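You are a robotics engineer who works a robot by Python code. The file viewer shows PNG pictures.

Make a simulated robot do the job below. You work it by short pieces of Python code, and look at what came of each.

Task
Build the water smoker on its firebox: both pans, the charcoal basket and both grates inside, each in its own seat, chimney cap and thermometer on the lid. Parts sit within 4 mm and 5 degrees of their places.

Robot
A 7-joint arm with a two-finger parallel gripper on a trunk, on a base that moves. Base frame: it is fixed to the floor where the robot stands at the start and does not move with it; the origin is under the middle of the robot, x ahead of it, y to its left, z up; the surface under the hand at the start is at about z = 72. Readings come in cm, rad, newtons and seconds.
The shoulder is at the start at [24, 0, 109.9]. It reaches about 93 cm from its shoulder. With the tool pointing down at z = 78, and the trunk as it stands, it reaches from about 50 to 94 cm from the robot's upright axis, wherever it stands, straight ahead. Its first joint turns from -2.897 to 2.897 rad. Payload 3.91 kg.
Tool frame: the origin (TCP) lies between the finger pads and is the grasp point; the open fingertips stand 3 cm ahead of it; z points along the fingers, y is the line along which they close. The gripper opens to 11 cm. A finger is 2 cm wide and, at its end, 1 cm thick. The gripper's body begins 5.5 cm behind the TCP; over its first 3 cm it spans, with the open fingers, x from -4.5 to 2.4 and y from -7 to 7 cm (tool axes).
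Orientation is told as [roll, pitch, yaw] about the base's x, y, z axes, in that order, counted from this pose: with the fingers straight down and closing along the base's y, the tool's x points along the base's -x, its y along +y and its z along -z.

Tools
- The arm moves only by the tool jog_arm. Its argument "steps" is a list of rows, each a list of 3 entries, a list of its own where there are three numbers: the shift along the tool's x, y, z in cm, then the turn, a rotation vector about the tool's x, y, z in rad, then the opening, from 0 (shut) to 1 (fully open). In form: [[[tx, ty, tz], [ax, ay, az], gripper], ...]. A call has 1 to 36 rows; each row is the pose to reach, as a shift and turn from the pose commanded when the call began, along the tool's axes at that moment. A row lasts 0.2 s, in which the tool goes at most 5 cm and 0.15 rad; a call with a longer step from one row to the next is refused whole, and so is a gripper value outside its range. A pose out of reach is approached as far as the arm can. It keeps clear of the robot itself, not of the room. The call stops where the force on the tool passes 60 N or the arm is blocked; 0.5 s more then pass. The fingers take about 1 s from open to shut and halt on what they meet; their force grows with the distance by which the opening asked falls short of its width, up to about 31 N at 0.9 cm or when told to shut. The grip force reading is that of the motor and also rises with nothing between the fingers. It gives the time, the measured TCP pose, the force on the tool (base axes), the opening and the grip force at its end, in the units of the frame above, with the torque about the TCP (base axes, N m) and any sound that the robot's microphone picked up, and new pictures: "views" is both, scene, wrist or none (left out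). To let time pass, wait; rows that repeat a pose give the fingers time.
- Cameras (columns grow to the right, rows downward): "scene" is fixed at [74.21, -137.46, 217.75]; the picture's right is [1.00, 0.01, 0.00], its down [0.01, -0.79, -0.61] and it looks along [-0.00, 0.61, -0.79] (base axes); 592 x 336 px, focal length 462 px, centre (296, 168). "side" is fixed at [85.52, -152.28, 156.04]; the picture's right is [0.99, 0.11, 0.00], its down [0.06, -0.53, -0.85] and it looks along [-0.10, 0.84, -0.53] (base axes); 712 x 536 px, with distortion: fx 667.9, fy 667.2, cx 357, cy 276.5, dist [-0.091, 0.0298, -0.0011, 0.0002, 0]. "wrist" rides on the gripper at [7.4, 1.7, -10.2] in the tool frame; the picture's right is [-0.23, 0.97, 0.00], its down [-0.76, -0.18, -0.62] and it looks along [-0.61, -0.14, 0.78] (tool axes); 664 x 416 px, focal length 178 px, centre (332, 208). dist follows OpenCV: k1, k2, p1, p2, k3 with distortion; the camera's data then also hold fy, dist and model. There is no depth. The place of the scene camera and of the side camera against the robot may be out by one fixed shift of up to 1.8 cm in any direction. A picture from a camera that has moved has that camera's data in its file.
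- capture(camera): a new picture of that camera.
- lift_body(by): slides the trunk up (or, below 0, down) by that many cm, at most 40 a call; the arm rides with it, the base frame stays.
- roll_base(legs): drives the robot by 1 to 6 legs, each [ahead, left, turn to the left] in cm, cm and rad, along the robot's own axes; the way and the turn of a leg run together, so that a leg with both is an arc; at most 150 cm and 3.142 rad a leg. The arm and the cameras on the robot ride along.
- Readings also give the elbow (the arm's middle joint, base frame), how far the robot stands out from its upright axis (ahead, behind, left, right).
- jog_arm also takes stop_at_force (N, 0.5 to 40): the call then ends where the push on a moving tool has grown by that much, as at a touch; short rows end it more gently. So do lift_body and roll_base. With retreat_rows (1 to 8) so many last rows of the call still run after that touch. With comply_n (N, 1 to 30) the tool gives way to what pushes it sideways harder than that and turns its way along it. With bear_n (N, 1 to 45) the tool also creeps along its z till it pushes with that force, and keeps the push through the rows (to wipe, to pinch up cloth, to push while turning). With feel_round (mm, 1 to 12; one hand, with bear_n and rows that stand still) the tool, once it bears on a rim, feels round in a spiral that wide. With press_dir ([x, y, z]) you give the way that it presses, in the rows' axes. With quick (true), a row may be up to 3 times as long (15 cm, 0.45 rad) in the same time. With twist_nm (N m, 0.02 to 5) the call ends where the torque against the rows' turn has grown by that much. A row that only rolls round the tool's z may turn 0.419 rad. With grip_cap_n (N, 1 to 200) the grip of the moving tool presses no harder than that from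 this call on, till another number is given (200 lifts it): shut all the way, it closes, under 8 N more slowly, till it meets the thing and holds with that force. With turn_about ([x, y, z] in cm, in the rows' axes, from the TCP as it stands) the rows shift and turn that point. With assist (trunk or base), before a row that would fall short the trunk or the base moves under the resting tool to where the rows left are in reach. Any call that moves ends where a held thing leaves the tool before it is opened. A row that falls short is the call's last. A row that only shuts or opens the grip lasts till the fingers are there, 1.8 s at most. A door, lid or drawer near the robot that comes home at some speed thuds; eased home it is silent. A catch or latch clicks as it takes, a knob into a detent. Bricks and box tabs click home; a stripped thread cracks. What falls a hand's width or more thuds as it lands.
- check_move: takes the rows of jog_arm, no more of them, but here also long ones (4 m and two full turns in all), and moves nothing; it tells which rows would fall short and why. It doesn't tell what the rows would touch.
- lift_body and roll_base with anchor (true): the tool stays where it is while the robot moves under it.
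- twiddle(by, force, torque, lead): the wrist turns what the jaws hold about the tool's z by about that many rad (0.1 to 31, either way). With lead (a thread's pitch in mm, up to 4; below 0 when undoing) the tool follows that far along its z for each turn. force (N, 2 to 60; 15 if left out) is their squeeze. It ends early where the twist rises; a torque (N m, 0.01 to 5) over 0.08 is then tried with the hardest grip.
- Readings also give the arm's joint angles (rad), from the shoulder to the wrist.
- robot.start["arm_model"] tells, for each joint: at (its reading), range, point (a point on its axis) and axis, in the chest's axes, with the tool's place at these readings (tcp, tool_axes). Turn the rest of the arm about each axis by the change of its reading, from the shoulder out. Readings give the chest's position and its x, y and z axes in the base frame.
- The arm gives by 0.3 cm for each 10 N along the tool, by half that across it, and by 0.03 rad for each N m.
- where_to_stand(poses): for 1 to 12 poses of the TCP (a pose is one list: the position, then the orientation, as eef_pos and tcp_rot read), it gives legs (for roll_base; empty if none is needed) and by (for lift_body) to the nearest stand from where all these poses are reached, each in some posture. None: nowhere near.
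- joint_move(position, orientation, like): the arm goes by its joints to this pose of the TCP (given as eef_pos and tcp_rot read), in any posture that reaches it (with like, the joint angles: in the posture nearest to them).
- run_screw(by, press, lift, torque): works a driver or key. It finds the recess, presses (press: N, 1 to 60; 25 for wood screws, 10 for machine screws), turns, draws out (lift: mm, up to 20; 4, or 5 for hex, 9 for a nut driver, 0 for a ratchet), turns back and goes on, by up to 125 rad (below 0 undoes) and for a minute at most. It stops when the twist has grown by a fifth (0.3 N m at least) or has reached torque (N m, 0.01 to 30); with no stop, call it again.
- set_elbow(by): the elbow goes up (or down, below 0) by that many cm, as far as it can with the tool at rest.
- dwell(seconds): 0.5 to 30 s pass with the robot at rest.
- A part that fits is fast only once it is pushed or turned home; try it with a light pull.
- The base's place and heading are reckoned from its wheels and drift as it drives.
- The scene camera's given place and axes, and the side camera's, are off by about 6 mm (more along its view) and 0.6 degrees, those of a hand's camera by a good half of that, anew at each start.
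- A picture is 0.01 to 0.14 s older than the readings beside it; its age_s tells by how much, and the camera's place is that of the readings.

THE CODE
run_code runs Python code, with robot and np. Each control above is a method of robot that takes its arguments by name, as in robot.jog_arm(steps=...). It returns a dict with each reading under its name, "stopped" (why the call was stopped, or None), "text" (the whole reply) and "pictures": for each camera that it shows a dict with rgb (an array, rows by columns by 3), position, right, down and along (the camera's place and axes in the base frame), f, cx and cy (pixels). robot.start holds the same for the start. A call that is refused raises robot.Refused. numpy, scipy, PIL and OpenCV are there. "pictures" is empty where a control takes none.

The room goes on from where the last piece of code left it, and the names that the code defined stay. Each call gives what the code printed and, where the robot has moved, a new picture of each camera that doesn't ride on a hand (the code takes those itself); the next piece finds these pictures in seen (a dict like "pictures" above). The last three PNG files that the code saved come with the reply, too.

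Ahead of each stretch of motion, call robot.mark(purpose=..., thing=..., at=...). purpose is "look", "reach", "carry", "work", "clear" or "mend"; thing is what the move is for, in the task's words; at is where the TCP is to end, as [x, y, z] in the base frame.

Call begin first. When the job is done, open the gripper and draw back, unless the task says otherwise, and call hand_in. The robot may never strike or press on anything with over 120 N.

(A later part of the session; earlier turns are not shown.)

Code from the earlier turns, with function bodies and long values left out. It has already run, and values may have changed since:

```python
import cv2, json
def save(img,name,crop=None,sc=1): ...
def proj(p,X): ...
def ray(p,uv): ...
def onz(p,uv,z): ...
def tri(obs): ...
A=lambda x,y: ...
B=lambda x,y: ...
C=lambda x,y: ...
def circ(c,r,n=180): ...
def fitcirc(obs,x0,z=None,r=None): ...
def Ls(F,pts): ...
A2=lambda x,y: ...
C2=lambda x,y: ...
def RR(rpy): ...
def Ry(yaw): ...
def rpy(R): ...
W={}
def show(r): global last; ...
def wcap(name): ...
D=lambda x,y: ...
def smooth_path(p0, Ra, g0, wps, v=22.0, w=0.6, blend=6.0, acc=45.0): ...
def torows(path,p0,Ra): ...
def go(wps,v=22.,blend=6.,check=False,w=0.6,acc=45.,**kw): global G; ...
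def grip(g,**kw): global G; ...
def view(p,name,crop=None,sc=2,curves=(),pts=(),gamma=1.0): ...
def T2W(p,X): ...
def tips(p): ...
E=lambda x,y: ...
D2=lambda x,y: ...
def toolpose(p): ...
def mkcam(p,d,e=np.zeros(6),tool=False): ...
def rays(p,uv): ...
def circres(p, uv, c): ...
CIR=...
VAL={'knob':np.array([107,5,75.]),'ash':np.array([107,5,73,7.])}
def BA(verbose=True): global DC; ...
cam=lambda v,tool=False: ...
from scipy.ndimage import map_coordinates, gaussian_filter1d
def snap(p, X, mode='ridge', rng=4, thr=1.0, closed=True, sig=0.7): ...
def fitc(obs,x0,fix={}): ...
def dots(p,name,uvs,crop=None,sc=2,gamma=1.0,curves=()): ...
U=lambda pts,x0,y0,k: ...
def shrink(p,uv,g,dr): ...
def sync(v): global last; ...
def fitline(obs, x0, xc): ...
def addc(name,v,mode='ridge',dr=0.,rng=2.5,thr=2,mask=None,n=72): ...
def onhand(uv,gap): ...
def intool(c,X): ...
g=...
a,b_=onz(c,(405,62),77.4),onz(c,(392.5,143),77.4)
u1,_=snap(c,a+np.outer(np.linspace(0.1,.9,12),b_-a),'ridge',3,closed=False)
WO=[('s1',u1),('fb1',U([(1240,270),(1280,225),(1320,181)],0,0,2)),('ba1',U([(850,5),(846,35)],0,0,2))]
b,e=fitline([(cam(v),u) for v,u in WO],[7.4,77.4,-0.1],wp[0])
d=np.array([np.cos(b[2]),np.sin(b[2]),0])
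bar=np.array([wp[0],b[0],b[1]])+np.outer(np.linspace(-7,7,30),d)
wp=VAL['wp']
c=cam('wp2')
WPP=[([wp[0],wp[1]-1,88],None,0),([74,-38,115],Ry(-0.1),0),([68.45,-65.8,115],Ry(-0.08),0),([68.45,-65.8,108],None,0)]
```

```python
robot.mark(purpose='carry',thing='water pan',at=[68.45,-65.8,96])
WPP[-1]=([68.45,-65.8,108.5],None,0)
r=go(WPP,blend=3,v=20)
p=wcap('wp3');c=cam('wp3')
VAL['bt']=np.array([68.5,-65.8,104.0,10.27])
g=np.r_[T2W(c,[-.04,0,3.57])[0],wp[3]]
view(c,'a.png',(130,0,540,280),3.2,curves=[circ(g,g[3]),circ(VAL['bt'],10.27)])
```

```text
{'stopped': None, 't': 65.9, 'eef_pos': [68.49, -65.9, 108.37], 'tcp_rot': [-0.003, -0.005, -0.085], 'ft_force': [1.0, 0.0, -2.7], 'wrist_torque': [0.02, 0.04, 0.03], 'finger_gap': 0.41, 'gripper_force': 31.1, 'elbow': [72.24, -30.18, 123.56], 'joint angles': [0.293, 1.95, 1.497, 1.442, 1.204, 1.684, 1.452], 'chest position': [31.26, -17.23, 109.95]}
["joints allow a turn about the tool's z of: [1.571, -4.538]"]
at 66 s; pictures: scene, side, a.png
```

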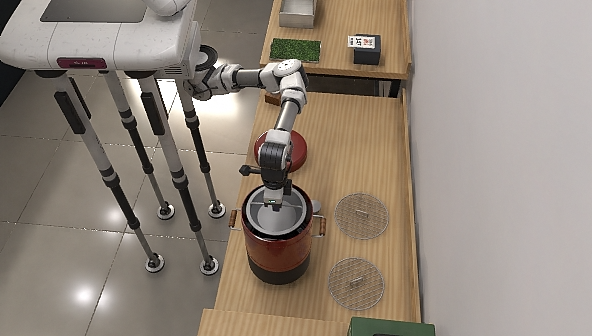

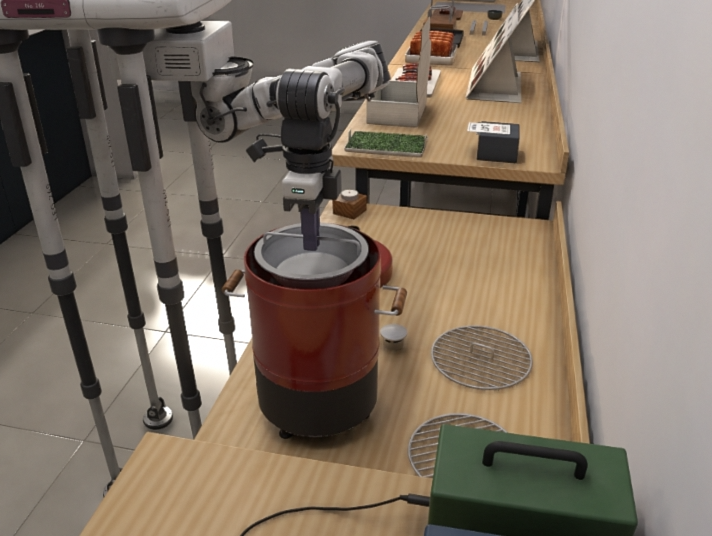

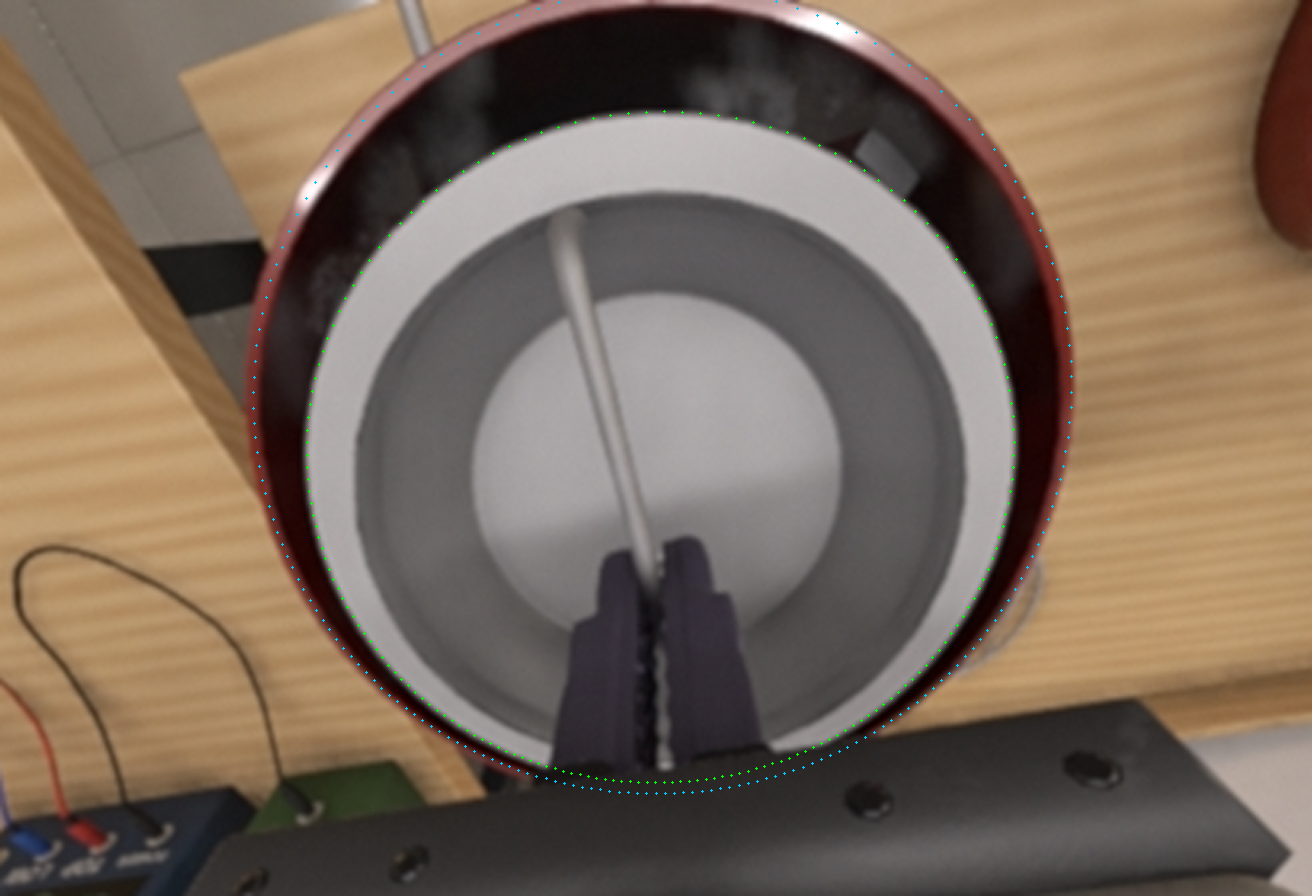

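```python
addc('bt','wp3','out',-0.13,thr=4,rng=3)
uv,_=snap(c,circ(g,g[3],72),'in',3,thr=8);uv=uv[~onhand(uv,0.5)];g,e=fitc([(c,uv)],g,{3:wp[3]});print('pan',g,e,c['tcp'])
bt,e=fitc([(c,CIR['bt'][0][1])],VAL['bt'],{3:10.27});print(bt,e)
o=intool(c,g[:3])[0];print(o)
assert np.linalg.norm(bt[:2]-[68.45,-65.8])<0.3 and np.linalg.norm(o[:2])<0.25
t=bt[:2]-(Ry(-0.085)@o)[:2];print(t)
sync('wp3')
r=go([([t[0],t[1],105],Ry(-0.085),0),([t[0],t[1],95.0],None,0)],v=5,stop_at_force=5)
p=wcap('wp4');c=cam('wp4')
view(c,'a.png',None,2,gamma=0.7)
q=robot.capture(camera='side')['pictures']['side'];view(q,'b.png',(220,160,420,320),6,gamma=0.7)
```

```text
bt wp3 34 [ 68.57 -65.86 104.13  10.14] 0.47
pan [ 68.47 -65.84 104.86   8.71] 0.07 [ 68.4  -65.82 108.35]
[ 68.57 -65.86 104.14  10.27] 0.3
[-0.06 -0.01  3.49]
[ 68.51 -65.84]
{'stopped': None, 't': 71.6, 'eef_pos': [68.34, -65.87, 95.31], 'tcp_rot': [-0.004, -0.005, -0.085], 'ft_force': [0.5, -0.2, 2.0], 'wrist_torque': [-0.01, 0.14, -0.02], 'finger_gap': 0.41, 'gripper_force': 31.0, 'elbow': [73.93, -30.12, 117.51], 'joint angles': [0.278, 1.787, 1.641, 1.566, 1.356, 1.503, 1.398], 'chest position': [31.24, -17.21, 109.96]}
["joints allow a turn about the tool's z of: [1.571, -4.538]"]
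at 72 s; pictures: scene, side, a.png, b.png
```

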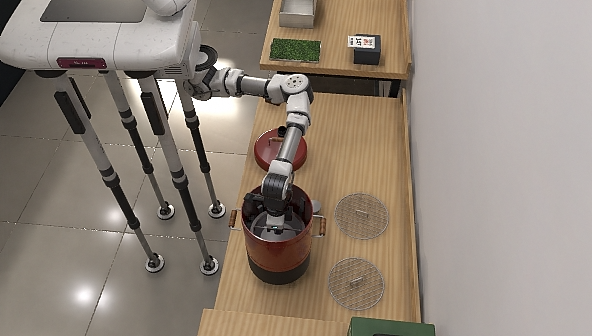

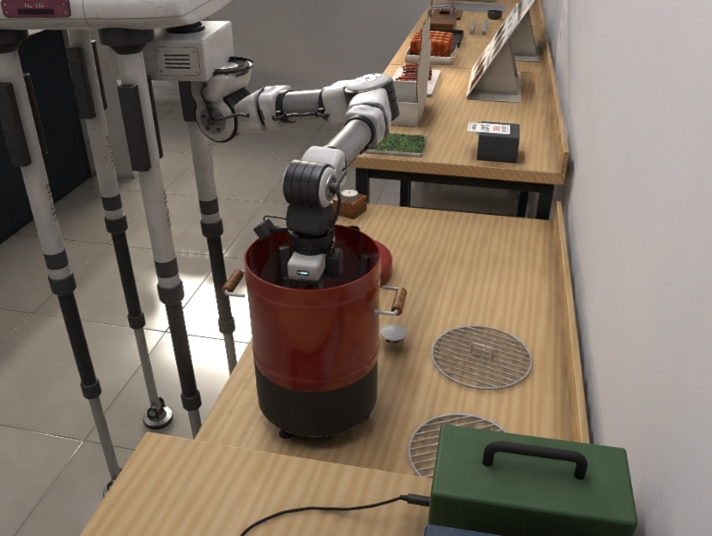

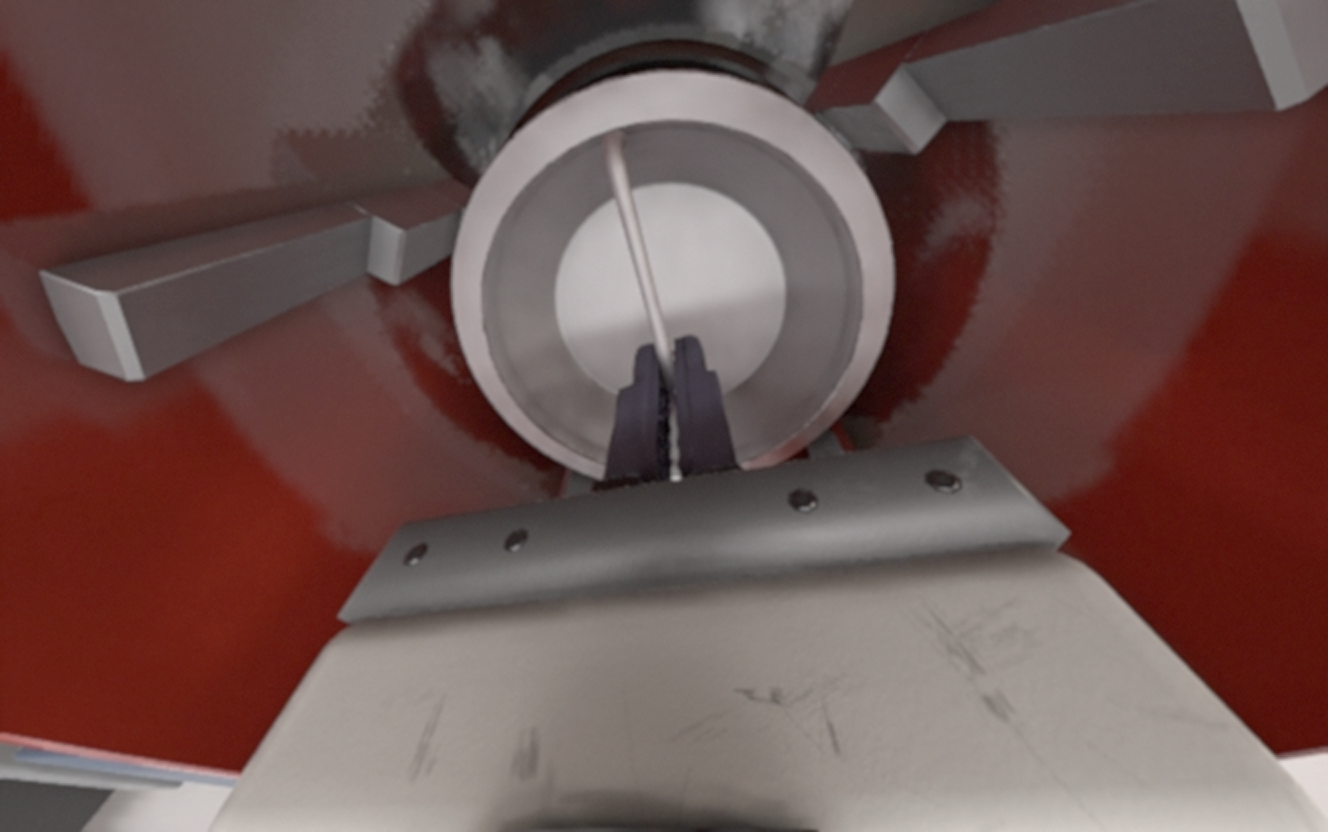

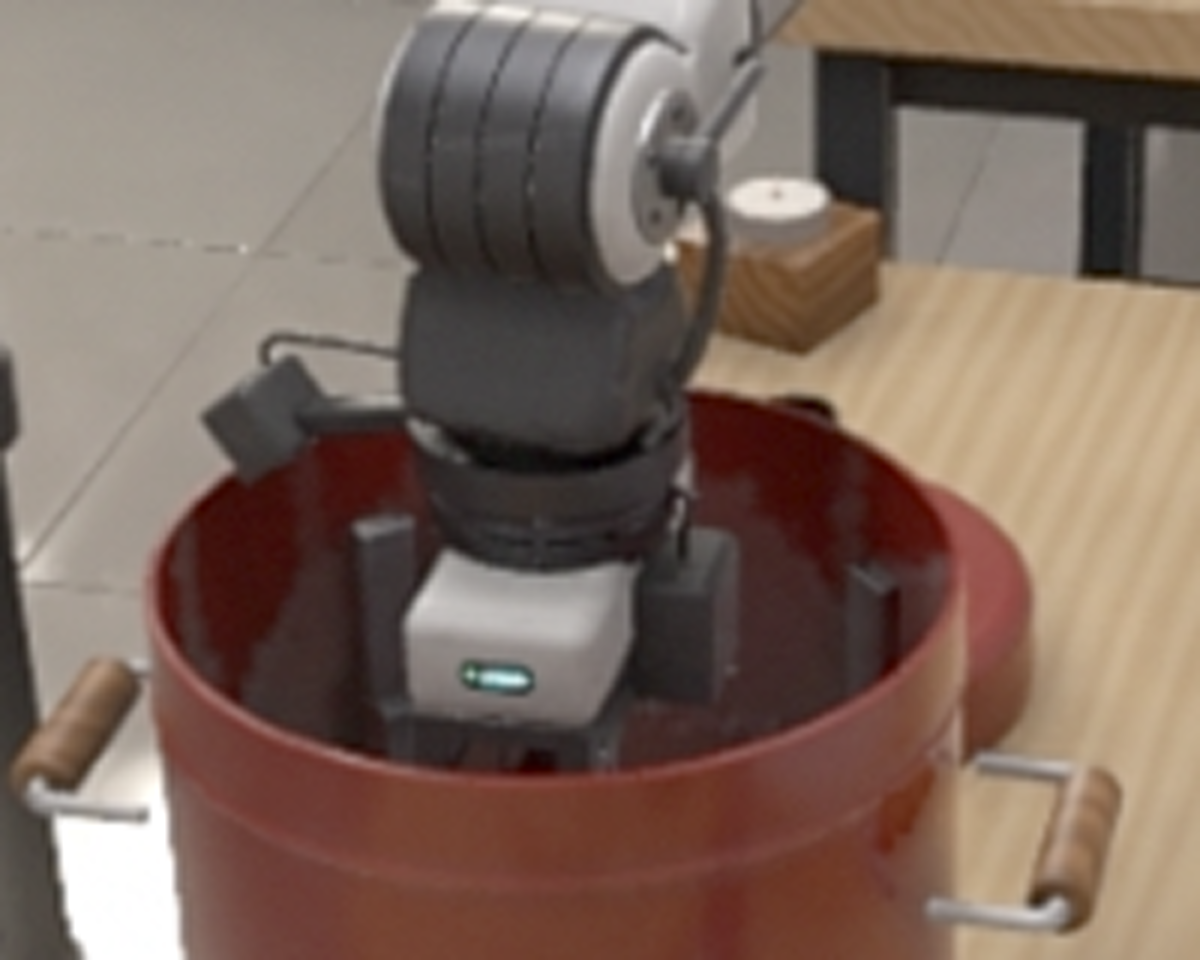

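```python
robot.mark(purpose='clear',thing='water pan',at=[68.5,-65.85,111])
grip(0.24)
r=go([([68.45,-65.85,111],None,0.24)],v=16)
p=wcap('wp5');c=cam('wp5')
addc('bt','wp5',[-1,1,0],0.13,thr=4,rng=3)
g=np.array([68.4,-65.88,91.8,wp[3]]);uv,_=snap(c,circ(g,g[3],72),'in',3,thr=8);uv=uv[~onhand(uv,2.7)];print('pan',fitc([(c,uv)],g,{3:wp[3]}))
view(c,'a.png',None,2,gamma=0.8,curves=[circ(g,g[3]),circ(bt,bt[3])])
def armpts(S,Wr,sw):
    S=np.array(S,float);Wr=np.array(Wr,float);d=Wr-S;L=np.linalg.norm(d)
    if L>71:return None
    d/=L;l=np.cross([0,0,1],d);l/=np.linalg.norm(l);u=np.cross(d,l);E=(S+Wr)/2+np.sqrt(36.2**2-L*L/4)*(np.cos(sw)*l+np.sin(sw)*u)
    return E
def clear(S,E,Wr,top=104.1):
    S,E,Wr=[np.array(a,float) for a in(S,E,Wr)];t=np.linspace(0,1,25)[:,None]
    X=np.r_[S+t*(E-S),E+t*(Wr-E)];rad=np.r_[np.full(24,4.3),5.8,5.8,np.full(9,4.3),np.full(14,3.4),5.6]
    dr=np.linalg.norm(X[:,:2]-bt[:2],axis=1)-10.45;dz=X[:,2]-top
    d1=np.where((dr>0)&(dz>0),np.hypot(dr,dz),np.maximum(dr,dz))
    H=np.array([[bt[0]+sx*14.5+0.085*y,bt[1]-sx*1.2+y,97] for sx in(-1,1) for y in np.linspace(-3.6,3.6,5)])
    d2=np.linalg.norm(X[:,None]-H,axis=2).min(1)-1
    return (np.minimum(d1,d2)-rad).min()
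for S in [(44,-28),(42,-32),(40.5,-36),(40,-42),(39.5,-48),(39,-55),(38.5,-62)]:
  for z in (110,116.5):
    Wr=[94,-73.3,96.5];out=[]
    for sw in np.radians([0,15,30,45,60,75,90]):
        E=armpts([*S,z],Wr,sw); out.append(np.nan if E is None else clear([*S,z],E,Wr))
    print(S,z,np.array(out))
```

```text
{'stopped': None, 't': 73.0, 'eef_pos': [68.34, -65.87, 95.31], 'tcp_rot': [-0.003, -0.005, -0.085], 'ft_force': [0.6, 0.0, -0.2], 'wrist_torque': [0.02, 0.0, -0.01], 'finger_gap': 2.63, 'gripper_force': 0.2, 'elbow': [73.93, -30.12, 117.51], 'joint angles': [0.278, 1.787, 1.641, 1.564, 1.356, 1.503, 1.398], 'chest position': [31.25, -17.23, 109.95]}
['mean force: [0.14, -0.18, -0.47]', "joints allow a turn about the tool's z of: [1.571, -4.538]"]
{'stopped': None, 't': 74.9, 'eef_pos': [68.72, -65.9, 110.7], 'tcp_rot': [-0.003, -0.003, -0.085], 'ft_force': [0.0, -0.2, -0.3], 'wrist_torque': [0.01, 0.02, 0.01], 'finger_gap': 2.63, 'gripper_force': 0.1, 'elbow': [71.96, -30.67, 124.4], 'joint angles': [0.309, 1.972, 1.473, 1.391, 1.192, 1.728, 1.473], 'chest position': [31.25, -17.22, 109.95]}
["joints allow a turn about the tool's z of: [1.571, -4.538]"]
bt wp5 37 [ 68.66 -65.86 104.08  10.4 ] 0.13
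pan (array([ 68.64, -65.91,  91.86,   8.71]), np.float64(0.1))
(44, -28) 110 [ 0.5   1.    1.44  1.8   1.46  0.53 -0.33]
(44, -28) 116.5 [ 0.41  1.    1.5   1.5   1.01  0.47 -0.11]
(42, -32) 110 [0.25 0.88 1.47 1.99 1.29 0.67 0.21]
(42, -32) 116.5 [0.33 1.08 1.75 1.56 1.28 0.98 0.64]
(40.5, -36) 110 [0.04 0.8  1.55 1.8  1.38 1.13 0.53]
(40.5, -36) 116.5 [0.24 1.16 1.79 1.75 1.73 1.66 1.05]
(40, -42) 110 [0.11 1.07 2.06 2.46 2.49 2.26 1.72]
(40, -42) 116.5 [0.41 1.58 2.59 2.91 3.17 2.92 2.44]
(39.5, -48) 110 [-0.2   1.    2.25  2.65  3.04  2.93  2.57]
(39.5, -48) 116.5 [0.23 1.65 2.68 3.43 3.77 3.7  3.43]
(39, -55) 110 [-0.86  0.67  1.61  2.53  3.19  3.39  3.4 ]
(39, -55) 116.5 [-0.22  1.19  2.26  3.51  4.04  4.32  4.3 ]
(38.5, -62) 110 [-1.66 -0.38  0.4   2.15  3.03  3.64  4.03]
(38.5, -62) 116.5 [-1.21 -0.36  1.45  3.08  3.99  4.48  4.57]
at 75 s; pictures: scene, side, a.png
```

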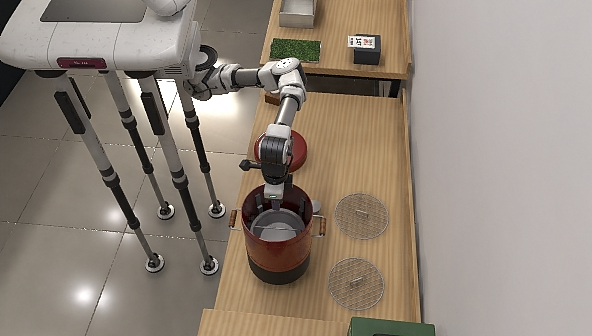

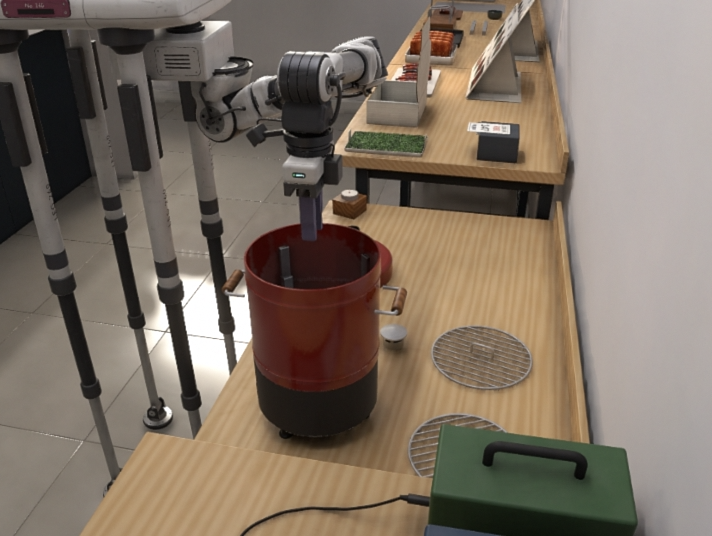

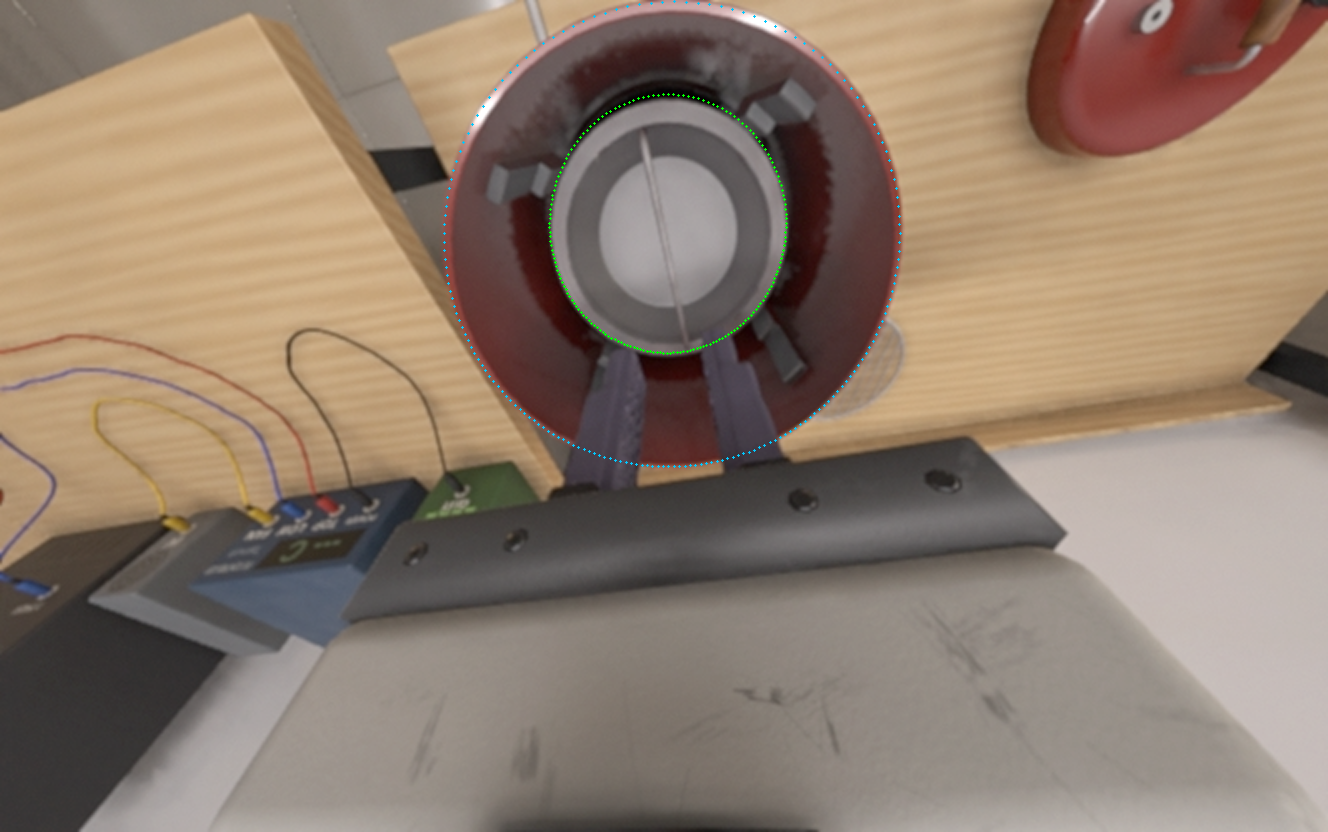

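```python
for S in [(46,-36),(46,-41),(45,-46),(44.5,-52),(42,-46)]:
  for lean in (0,0.17):
    Wr=np.array([94,-73.3,76])+20.5*np.array([np.sin(lean)*.88,np.sin(lean)*.47,np.cos(lean)]);out=[];z=116
    for sw in np.radians([0,15,30,45,60,75,90]):
        E=armpts([*S,z],Wr,sw); out.append(np.nan if E is None else clear([*S,z],E,Wr))
    print(S,lean,np.array(out))
view(cam('ba1'),'a.png',(10,155,130,235),9)
view(cam('s1'),'b.png',(90,168,245,238),8)
view(cam('fb1'),'c.png',(205,180,295,245),11)
```

```text
(46, -36) 0 [2.36 3.2  3.97 4.47 4.6  4.5  3.89]
(46, -36) 0.17 [4.24 4.9  5.4  5.75 5.96 5.68 4.74]
(46, -41) 0 [2.49 3.48 4.42 4.94 4.95 4.95 4.67]
(46, -41) 0.17 [4.39 5.2  5.83 6.33 6.64 6.64 6.11]
(45, -46) 0 [2.04 3.24 4.35 4.95 4.95 4.95 4.87]
(45, -46) 0.17 [3.88 4.85 5.67 6.36 6.76 6.81 6.56]
(44.5, -52) 0 [1.47 2.96 4.25 4.95 4.95 4.95 4.95]
(44.5, -52) 0.17 [3.26 4.43 5.51 6.43 6.96 7.08 6.91]
(42, -46) 0 [1.03 2.36 3.49 4.18 4.5  4.52 4.18]
(42, -46) 0.17 [2.73 3.68 4.56 5.31 5.42 5.32 4.95]
at 75 s; pictures: a.png, b.png, c.png
```

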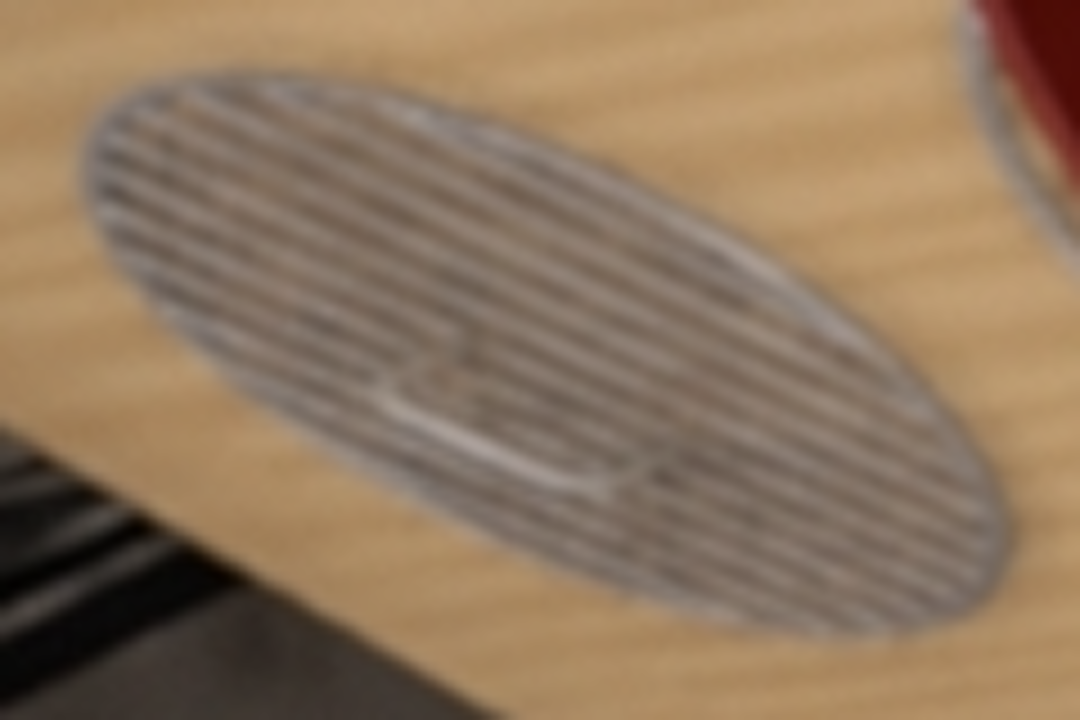

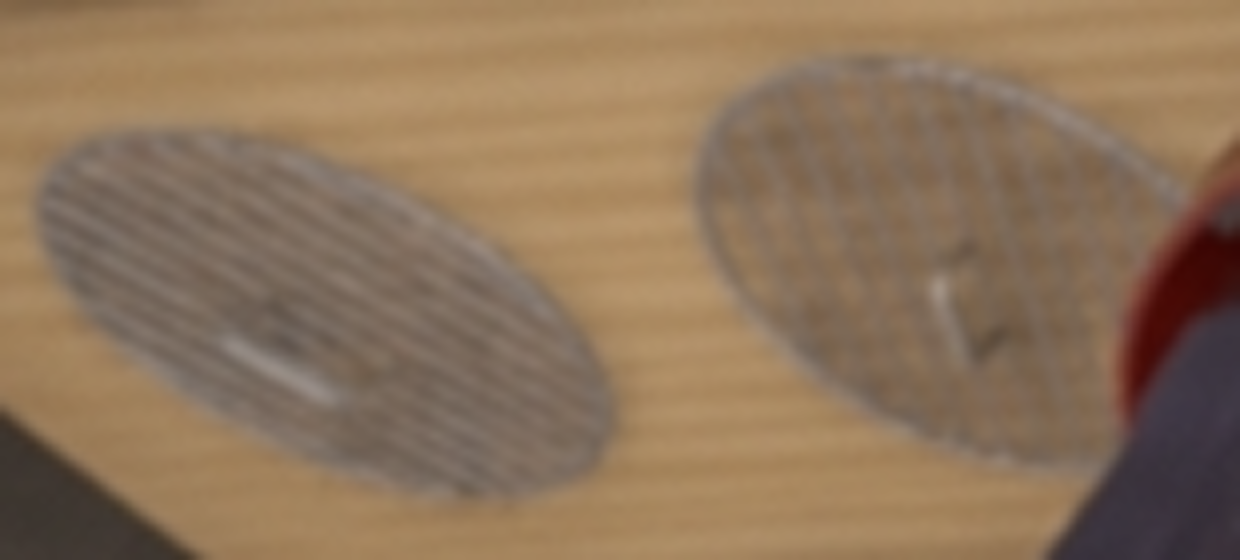

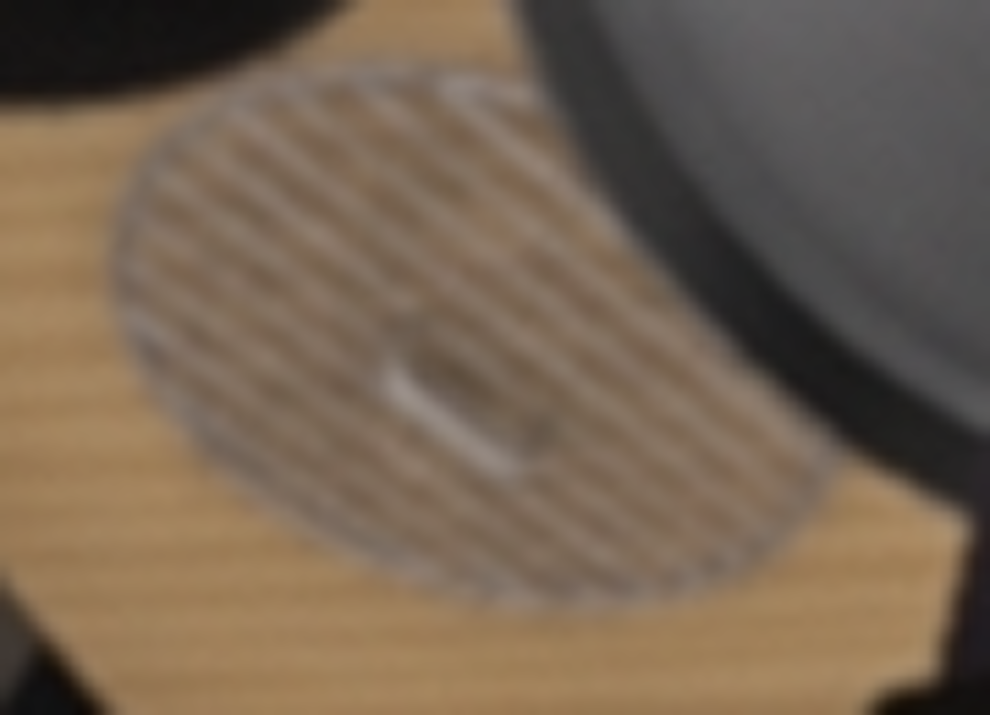

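```python
g2,e=fitc([(cam('ba1'),U([(90,170),(140,98),(260,80),(430,115),(700,235),(900,385),(1000,520),(950,605),(830,628),(600,572),(400,475),(180,328)],10,155,9)),(cam('fb1'),U([(122,270),(170,145),(280,80),(420,70),(200,440),(340,555),(560,603),(740,565),(825,470)],205,180,11)),(cam('s1'),U([(40,205),(150,132),(400,208),(560,320),(612,420),(490,495),(300,445),(120,320)],90,168,8))],[94,-73,72.3,9]);print('small',g2,e)
g1,e=fitc([(cam('s1'),U([(703,190),(750,95),(870,63),(1020,97),(1170,195),(750,305),(860,405),(1000,462),(1080,465)],90,168,8))],[98,-47,72.3,9.8],{2:g2[2]});print('large',g1,e)
ha=tri([(cam('ba1'),U((378,398),10,155,9)),(cam('fb1'),U((385,380),205,180,11)),(cam('s1'),U((225,342),90,168,8))]);hb=tri([(cam('ba1'),U((600,492),10,155,9)),(cam('fb1'),U((520,472),205,180,11)),(cam('s1'),U((340,400),90,168,8))])
print(ha,hb);y2=np.arctan2(*(hb[0]-ha[0])[1::-1]);print(y2)
bt_old,e=fitc([(cam('wp5'),CIR['bt'][-1][1])],VAL['bt'],{3:10.27})
robot.mark(purpose='reach',thing='lower grate',at=[g2[0],g2[1],76])
show(robot.lift_body(by=6,anchor=True))
r=robot.roll_base(legs=[[5,-23,0]],anchor=True);show(r);print(r['robot x, y, heading'])
p=wcap('t1');c=cam('t1')
view(c,'a.png',None,2,gamma=0.8,curves=[circ(bt_old,bt_old[3])])
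```

```text
small [ 94.17 -73.6   72.09   9.14] 0.35
large [ 98.15 -47.33  72.09   9.72] 0.15
(array([ 92.41, -74.6 ,  74.47]), [array([-0.4,  0.9]), array([ 0.1, -0.3]), array([ 0.2, -0.5])]) (array([ 96.1 , -73.03,  74.38]), [array([-1.5,  0.3]), array([-0.2, -0.3]), array([1.2, 0.1])])
0.4002869496628999
{'stopped': None, 't': 76.5, 'eef_pos': [68.7, -65.92, 110.85], 'tcp_rot': [-0.003, -0.005, -0.083], 'ft_force': [0.6, 0.7, 0.2], 'wrist_torque': [0.0, -0.01, 0.02], 'finger_gap': 2.63, 'gripper_force': 0.1, 'elbow': [72.84, -30.26, 127.46], 'joint angles': [0.288, 1.899, 1.532, 1.482, 1.25, 1.635, 1.438], 'chest position': [31.27, -17.09, 116.09]}
{'stopped': None, 't': 81.8, 'eef_pos': [68.86, -65.61, 110.75], 'tcp_rot': [0.0, -0.003, -0.078], 'ft_force': [0.3, -0.8, -0.2], 'wrist_torque': [0.01, 0.01, 0.0], 'finger_gap': 2.63, 'gripper_force': 0.0, 'elbow': [79.23, -31.18, 128.59], 'joint angles': [-0.36, 1.892, 1.244, 2.255, 1.122, 1.606, 1.269], 'chest position': [36.41, -40.09, 115.9]}
[22.38, -40.03, 0.006]
at 82 s; pictures: scene, side, a.png
```

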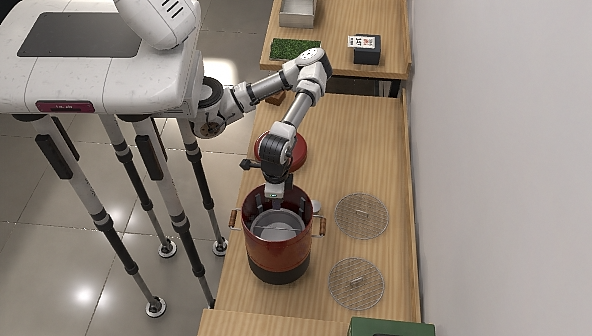

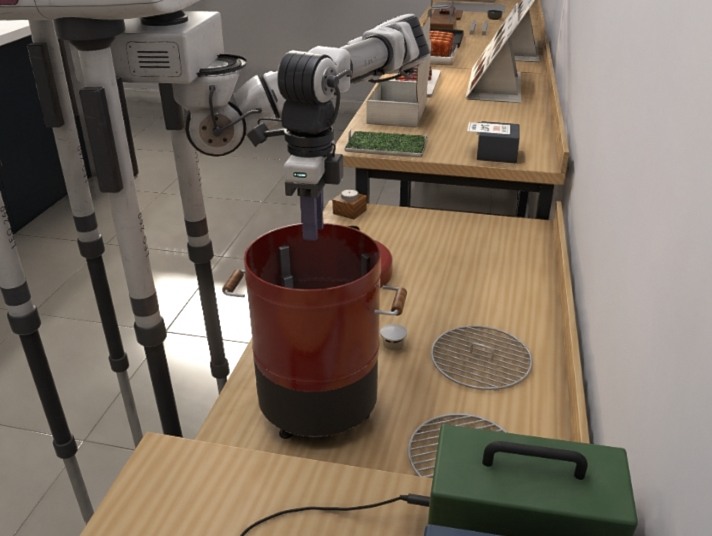

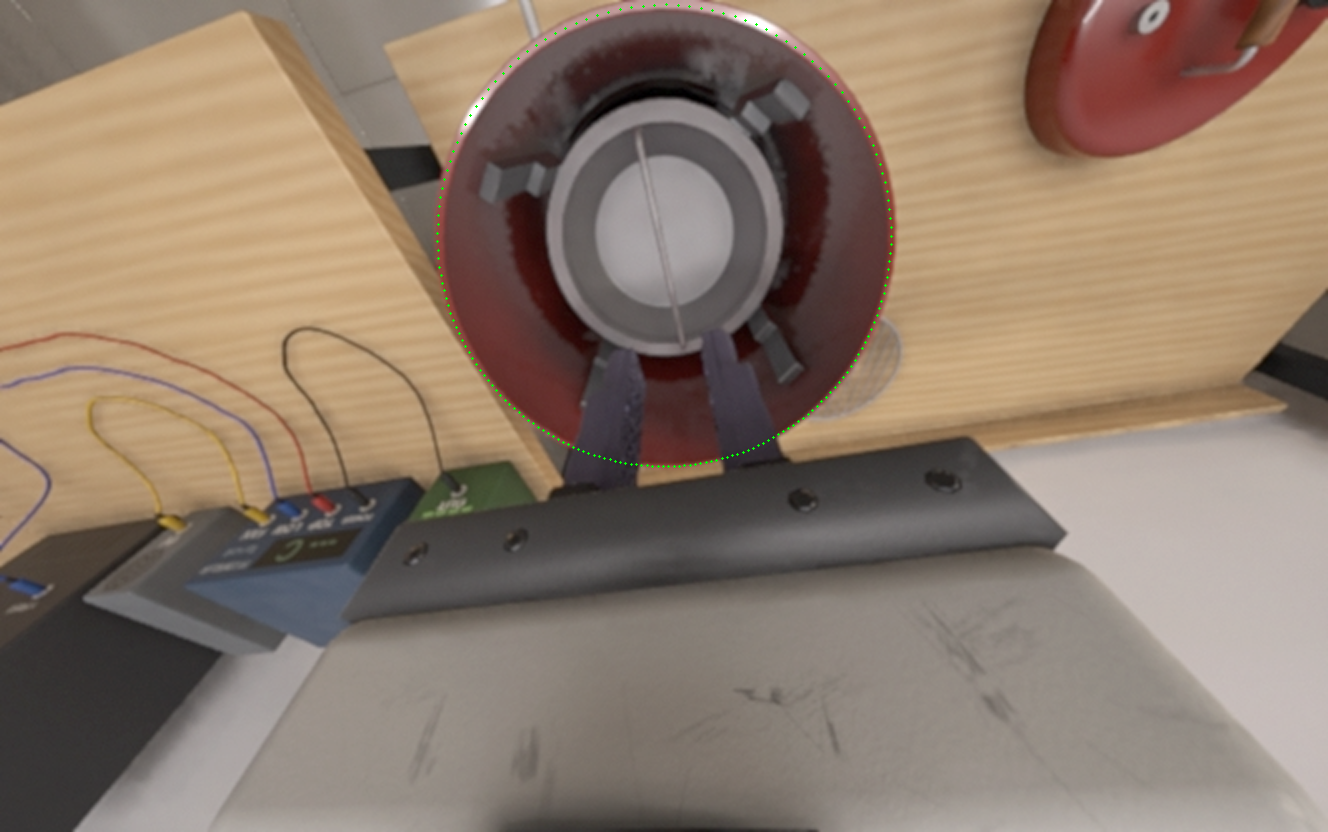

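```python
def rimfit(v,g0):
    c=cam(v);g=np.array(g0,float);g[3]=10.40
    for rng in(4,2):
        uv,_=snap(c,circ(g,g[3],120),[-1,1,0],rng,thr=4);uv=uv[~onhand(uv,W[v]['gap'])];g,e=fitc([(c,uv)],g,{3:10.40})
    print('rim',v,g,e,len(uv));return g
bt=rimfit('t1',bt_old);sync('t1')
r=go([([94.2,-73.6,110],Ry(0.42),0.3),([94.2,-73.6,90],Ry(0.42),0.3)],blend=6,v=20)
p=wcap('g2a');c=cam('g2a')
def swivel(r):
    S=np.array(r['chest position'])+10*np.array(r['chest axes'][0]);Wr=np.array(r['eef_pos'])-20.5*RR(r['tcp_rot'])[:,2];E=np.array(r['elbow'])
    d=Wr-S;d/=np.linalg.norm(d);l=np.cross([0,0,1],d);l/=np.linalg.norm(l);u=np.cross(d,l);v=E-(S+Wr)/2
    return np.degrees(np.arctan2(v@u,v@l)),np.hypot(v@u,v@l),clear(S,E,Wr)
print(swivel(r))
view(c,'a.png',None,2,curves=[circ(g2,g2[3])],pts=[ha[0],hb[0]])
```

```text
rim t1 [ 68.66 -65.8  104.12  10.4 ] 0.14 74
{'stopped': None, 't': 85.1, 'eef_pos': [93.93, -73.7, 89.89], 'tcp_rot': [0.001, -0.001, 0.42], 'ft_force': [-0.3, 0.3, 0.4], 'wrist_torque': [0.0, -0.04, -0.01], 'finger_gap': 3.32, 'gripper_force': 0.1, 'elbow': [82.37, -39.99, 116.52], 'joint angles': [-0.093, 1.602, 1.749, 1.449, 1.518, 1.4, 1.379], 'chest position': [36.4, -40.13, 115.9]}
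["joints allow a turn about the tool's z of: [1.571, -4.363]"]
(np.float64(9.197801215458353), np.float64(21.133273725958226), np.float64(10.55845551706799))
at 85 s; pictures: scene, side, a.png
```

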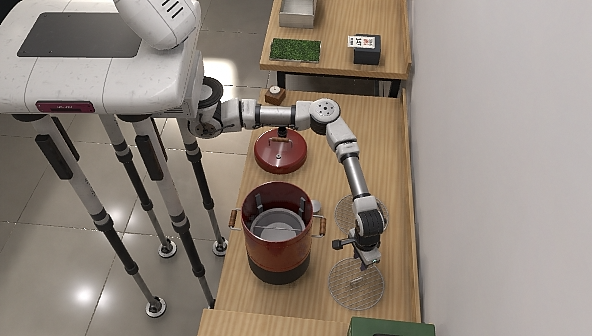

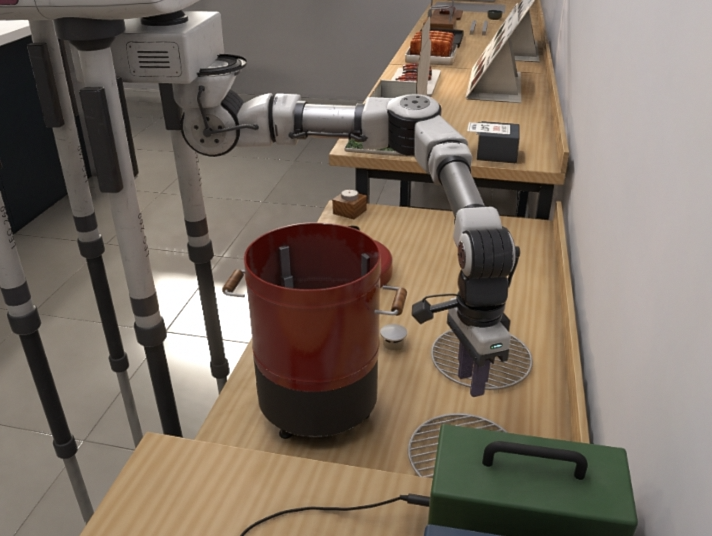

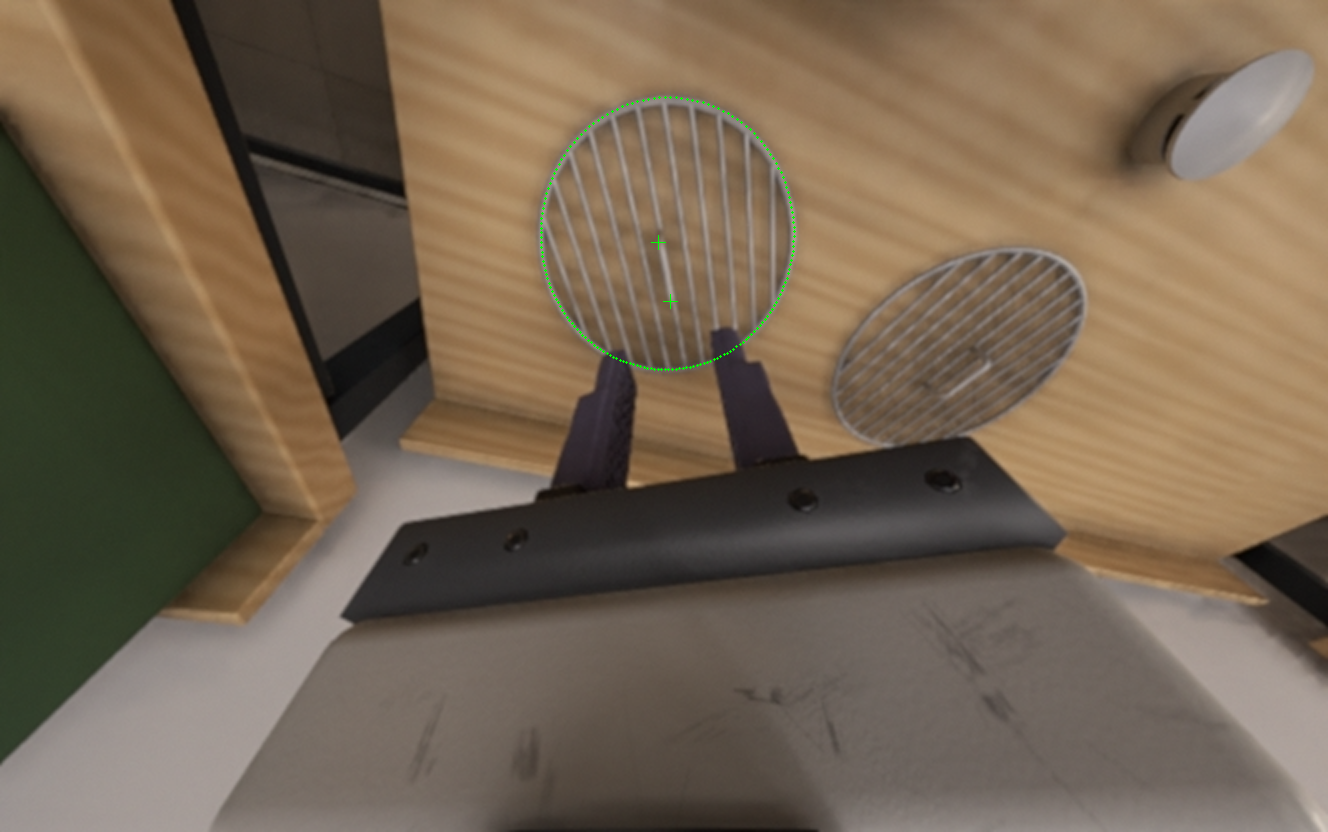

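```python
def ortho(p,cen,half,z,res=0.05):
    a=np.arange(-half,half,res);X,Y=np.meshgrid(cen[0]+a,cen[1]-a);uv=proj(p,np.c_[X.ravel(),Y.ravel(),np.full(X.size,z)])-0.5
    return cv2.remap(p['rgb'],uv[:,0].reshape(X.shape).astype(np.float32),uv[:,1].reshape(X.shape).astype(np.float32),cv2.INTER_CUBIC)
def blue(p):
    q=dict(p);f=p['rgb'].astype(float);q['rgb']=np.repeat((128+f[:,:,2]-0.7*f[:,:,0])[:,:,None],3,2);return q
def gratefit(v,g,fix,mask=None):
    c=cam(v);g=np.array(g,float)
    for rng in(4,2):
        uv,_=snap(blue(c),circ(g,g[3],120),'ridge',rng,thr=0.5,sig=1.4);uv=uv[~onhand(uv,W[v]['gap'])];g,e=fitc([(c,uv)],g,fix)
    print(v,g,e,len(uv));return g
def bardir(v,g,a0):
    c=cam(v);best=[]
    for a in np.arange(a0-0.25,a0+0.25,0.004):
        S_,T_=np.meshgrid(np.arange(-5,4,0.1),np.arange(-6,6,0.05));X=np.c_[g[0]+S_.ravel()*np.cos(a)-T_.ravel()*np.sin(a),g[1]+S_.ravel()*np.sin(a)+T_.ravel()*np.cos(a),np.full(S_.size,g[2])]
        uv=proj(c,X)-.5;I=map_coordinates(c['rgb'][:,:,2].astype(float),[uv[:,1],uv[:,0]],order=1).reshape(S_.shape);best.append((np.std(np.diff(I.mean(1))),a))
    return max(best)[1]
g2=gratefit('g2a',g2,{2:72.15});g1=gratefit('g2a',g1,{2:72.15});y2=bardir('g2a',g2,0.42);y1=bardir('g2a',g1,-0.35);print(y2,y1)
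sync('g2a')
r=go([([g2[0],g2[1],79.5],Ry(y2),0.24)],v=10)
print(swivel(r));p=wcap('g2b');c=cam('g2b')
g=gratefit('g2b',g2,{3:g2[3]})
view(c,'a.png',(200,50,470,260),4.5,curves=[circ(g,g[3])])
q=robot.capture(camera='side')['pictures']['side'];view(q,'b.png',(330,180,560,450),4,gamma=0.8)
```

```text
g2a [ 94.25 -73.63  72.15   9.09] 0.12 102
g2a [ 98.11 -47.21  72.15   9.73] 0.12 100
0.3820000000000002 -0.36799999999999977
{'stopped': None, 't': 86.9, 'eef_pos': [94.56, -73.88, 79.4], 'tcp_rot': [-0.002, 0.001, 0.384], 'ft_force': [0.2, 0.1, 0.4], 'wrist_torque': [-0.01, 0.01, 0.01], 'finger_gap': 2.69, 'gripper_force': 0.1, 'elbow': [82.22, -41.55, 110.9], 'joint angles': [-0.047, 1.456, 1.855, 1.335, 1.62, 1.265, 1.45], 'chest position': [36.4, -40.13, 115.9]}
["joints allow a turn about the tool's z of: [1.396, -4.887]"]
(np.float64(9.090544925806881), np.float64(19.60165701078026), np.float64(5.189791262641119))
g2b [ 94.37 -73.77  72.15   9.09] 0.24 94
at 87 s; pictures: scene, side, a.png, b.png
```

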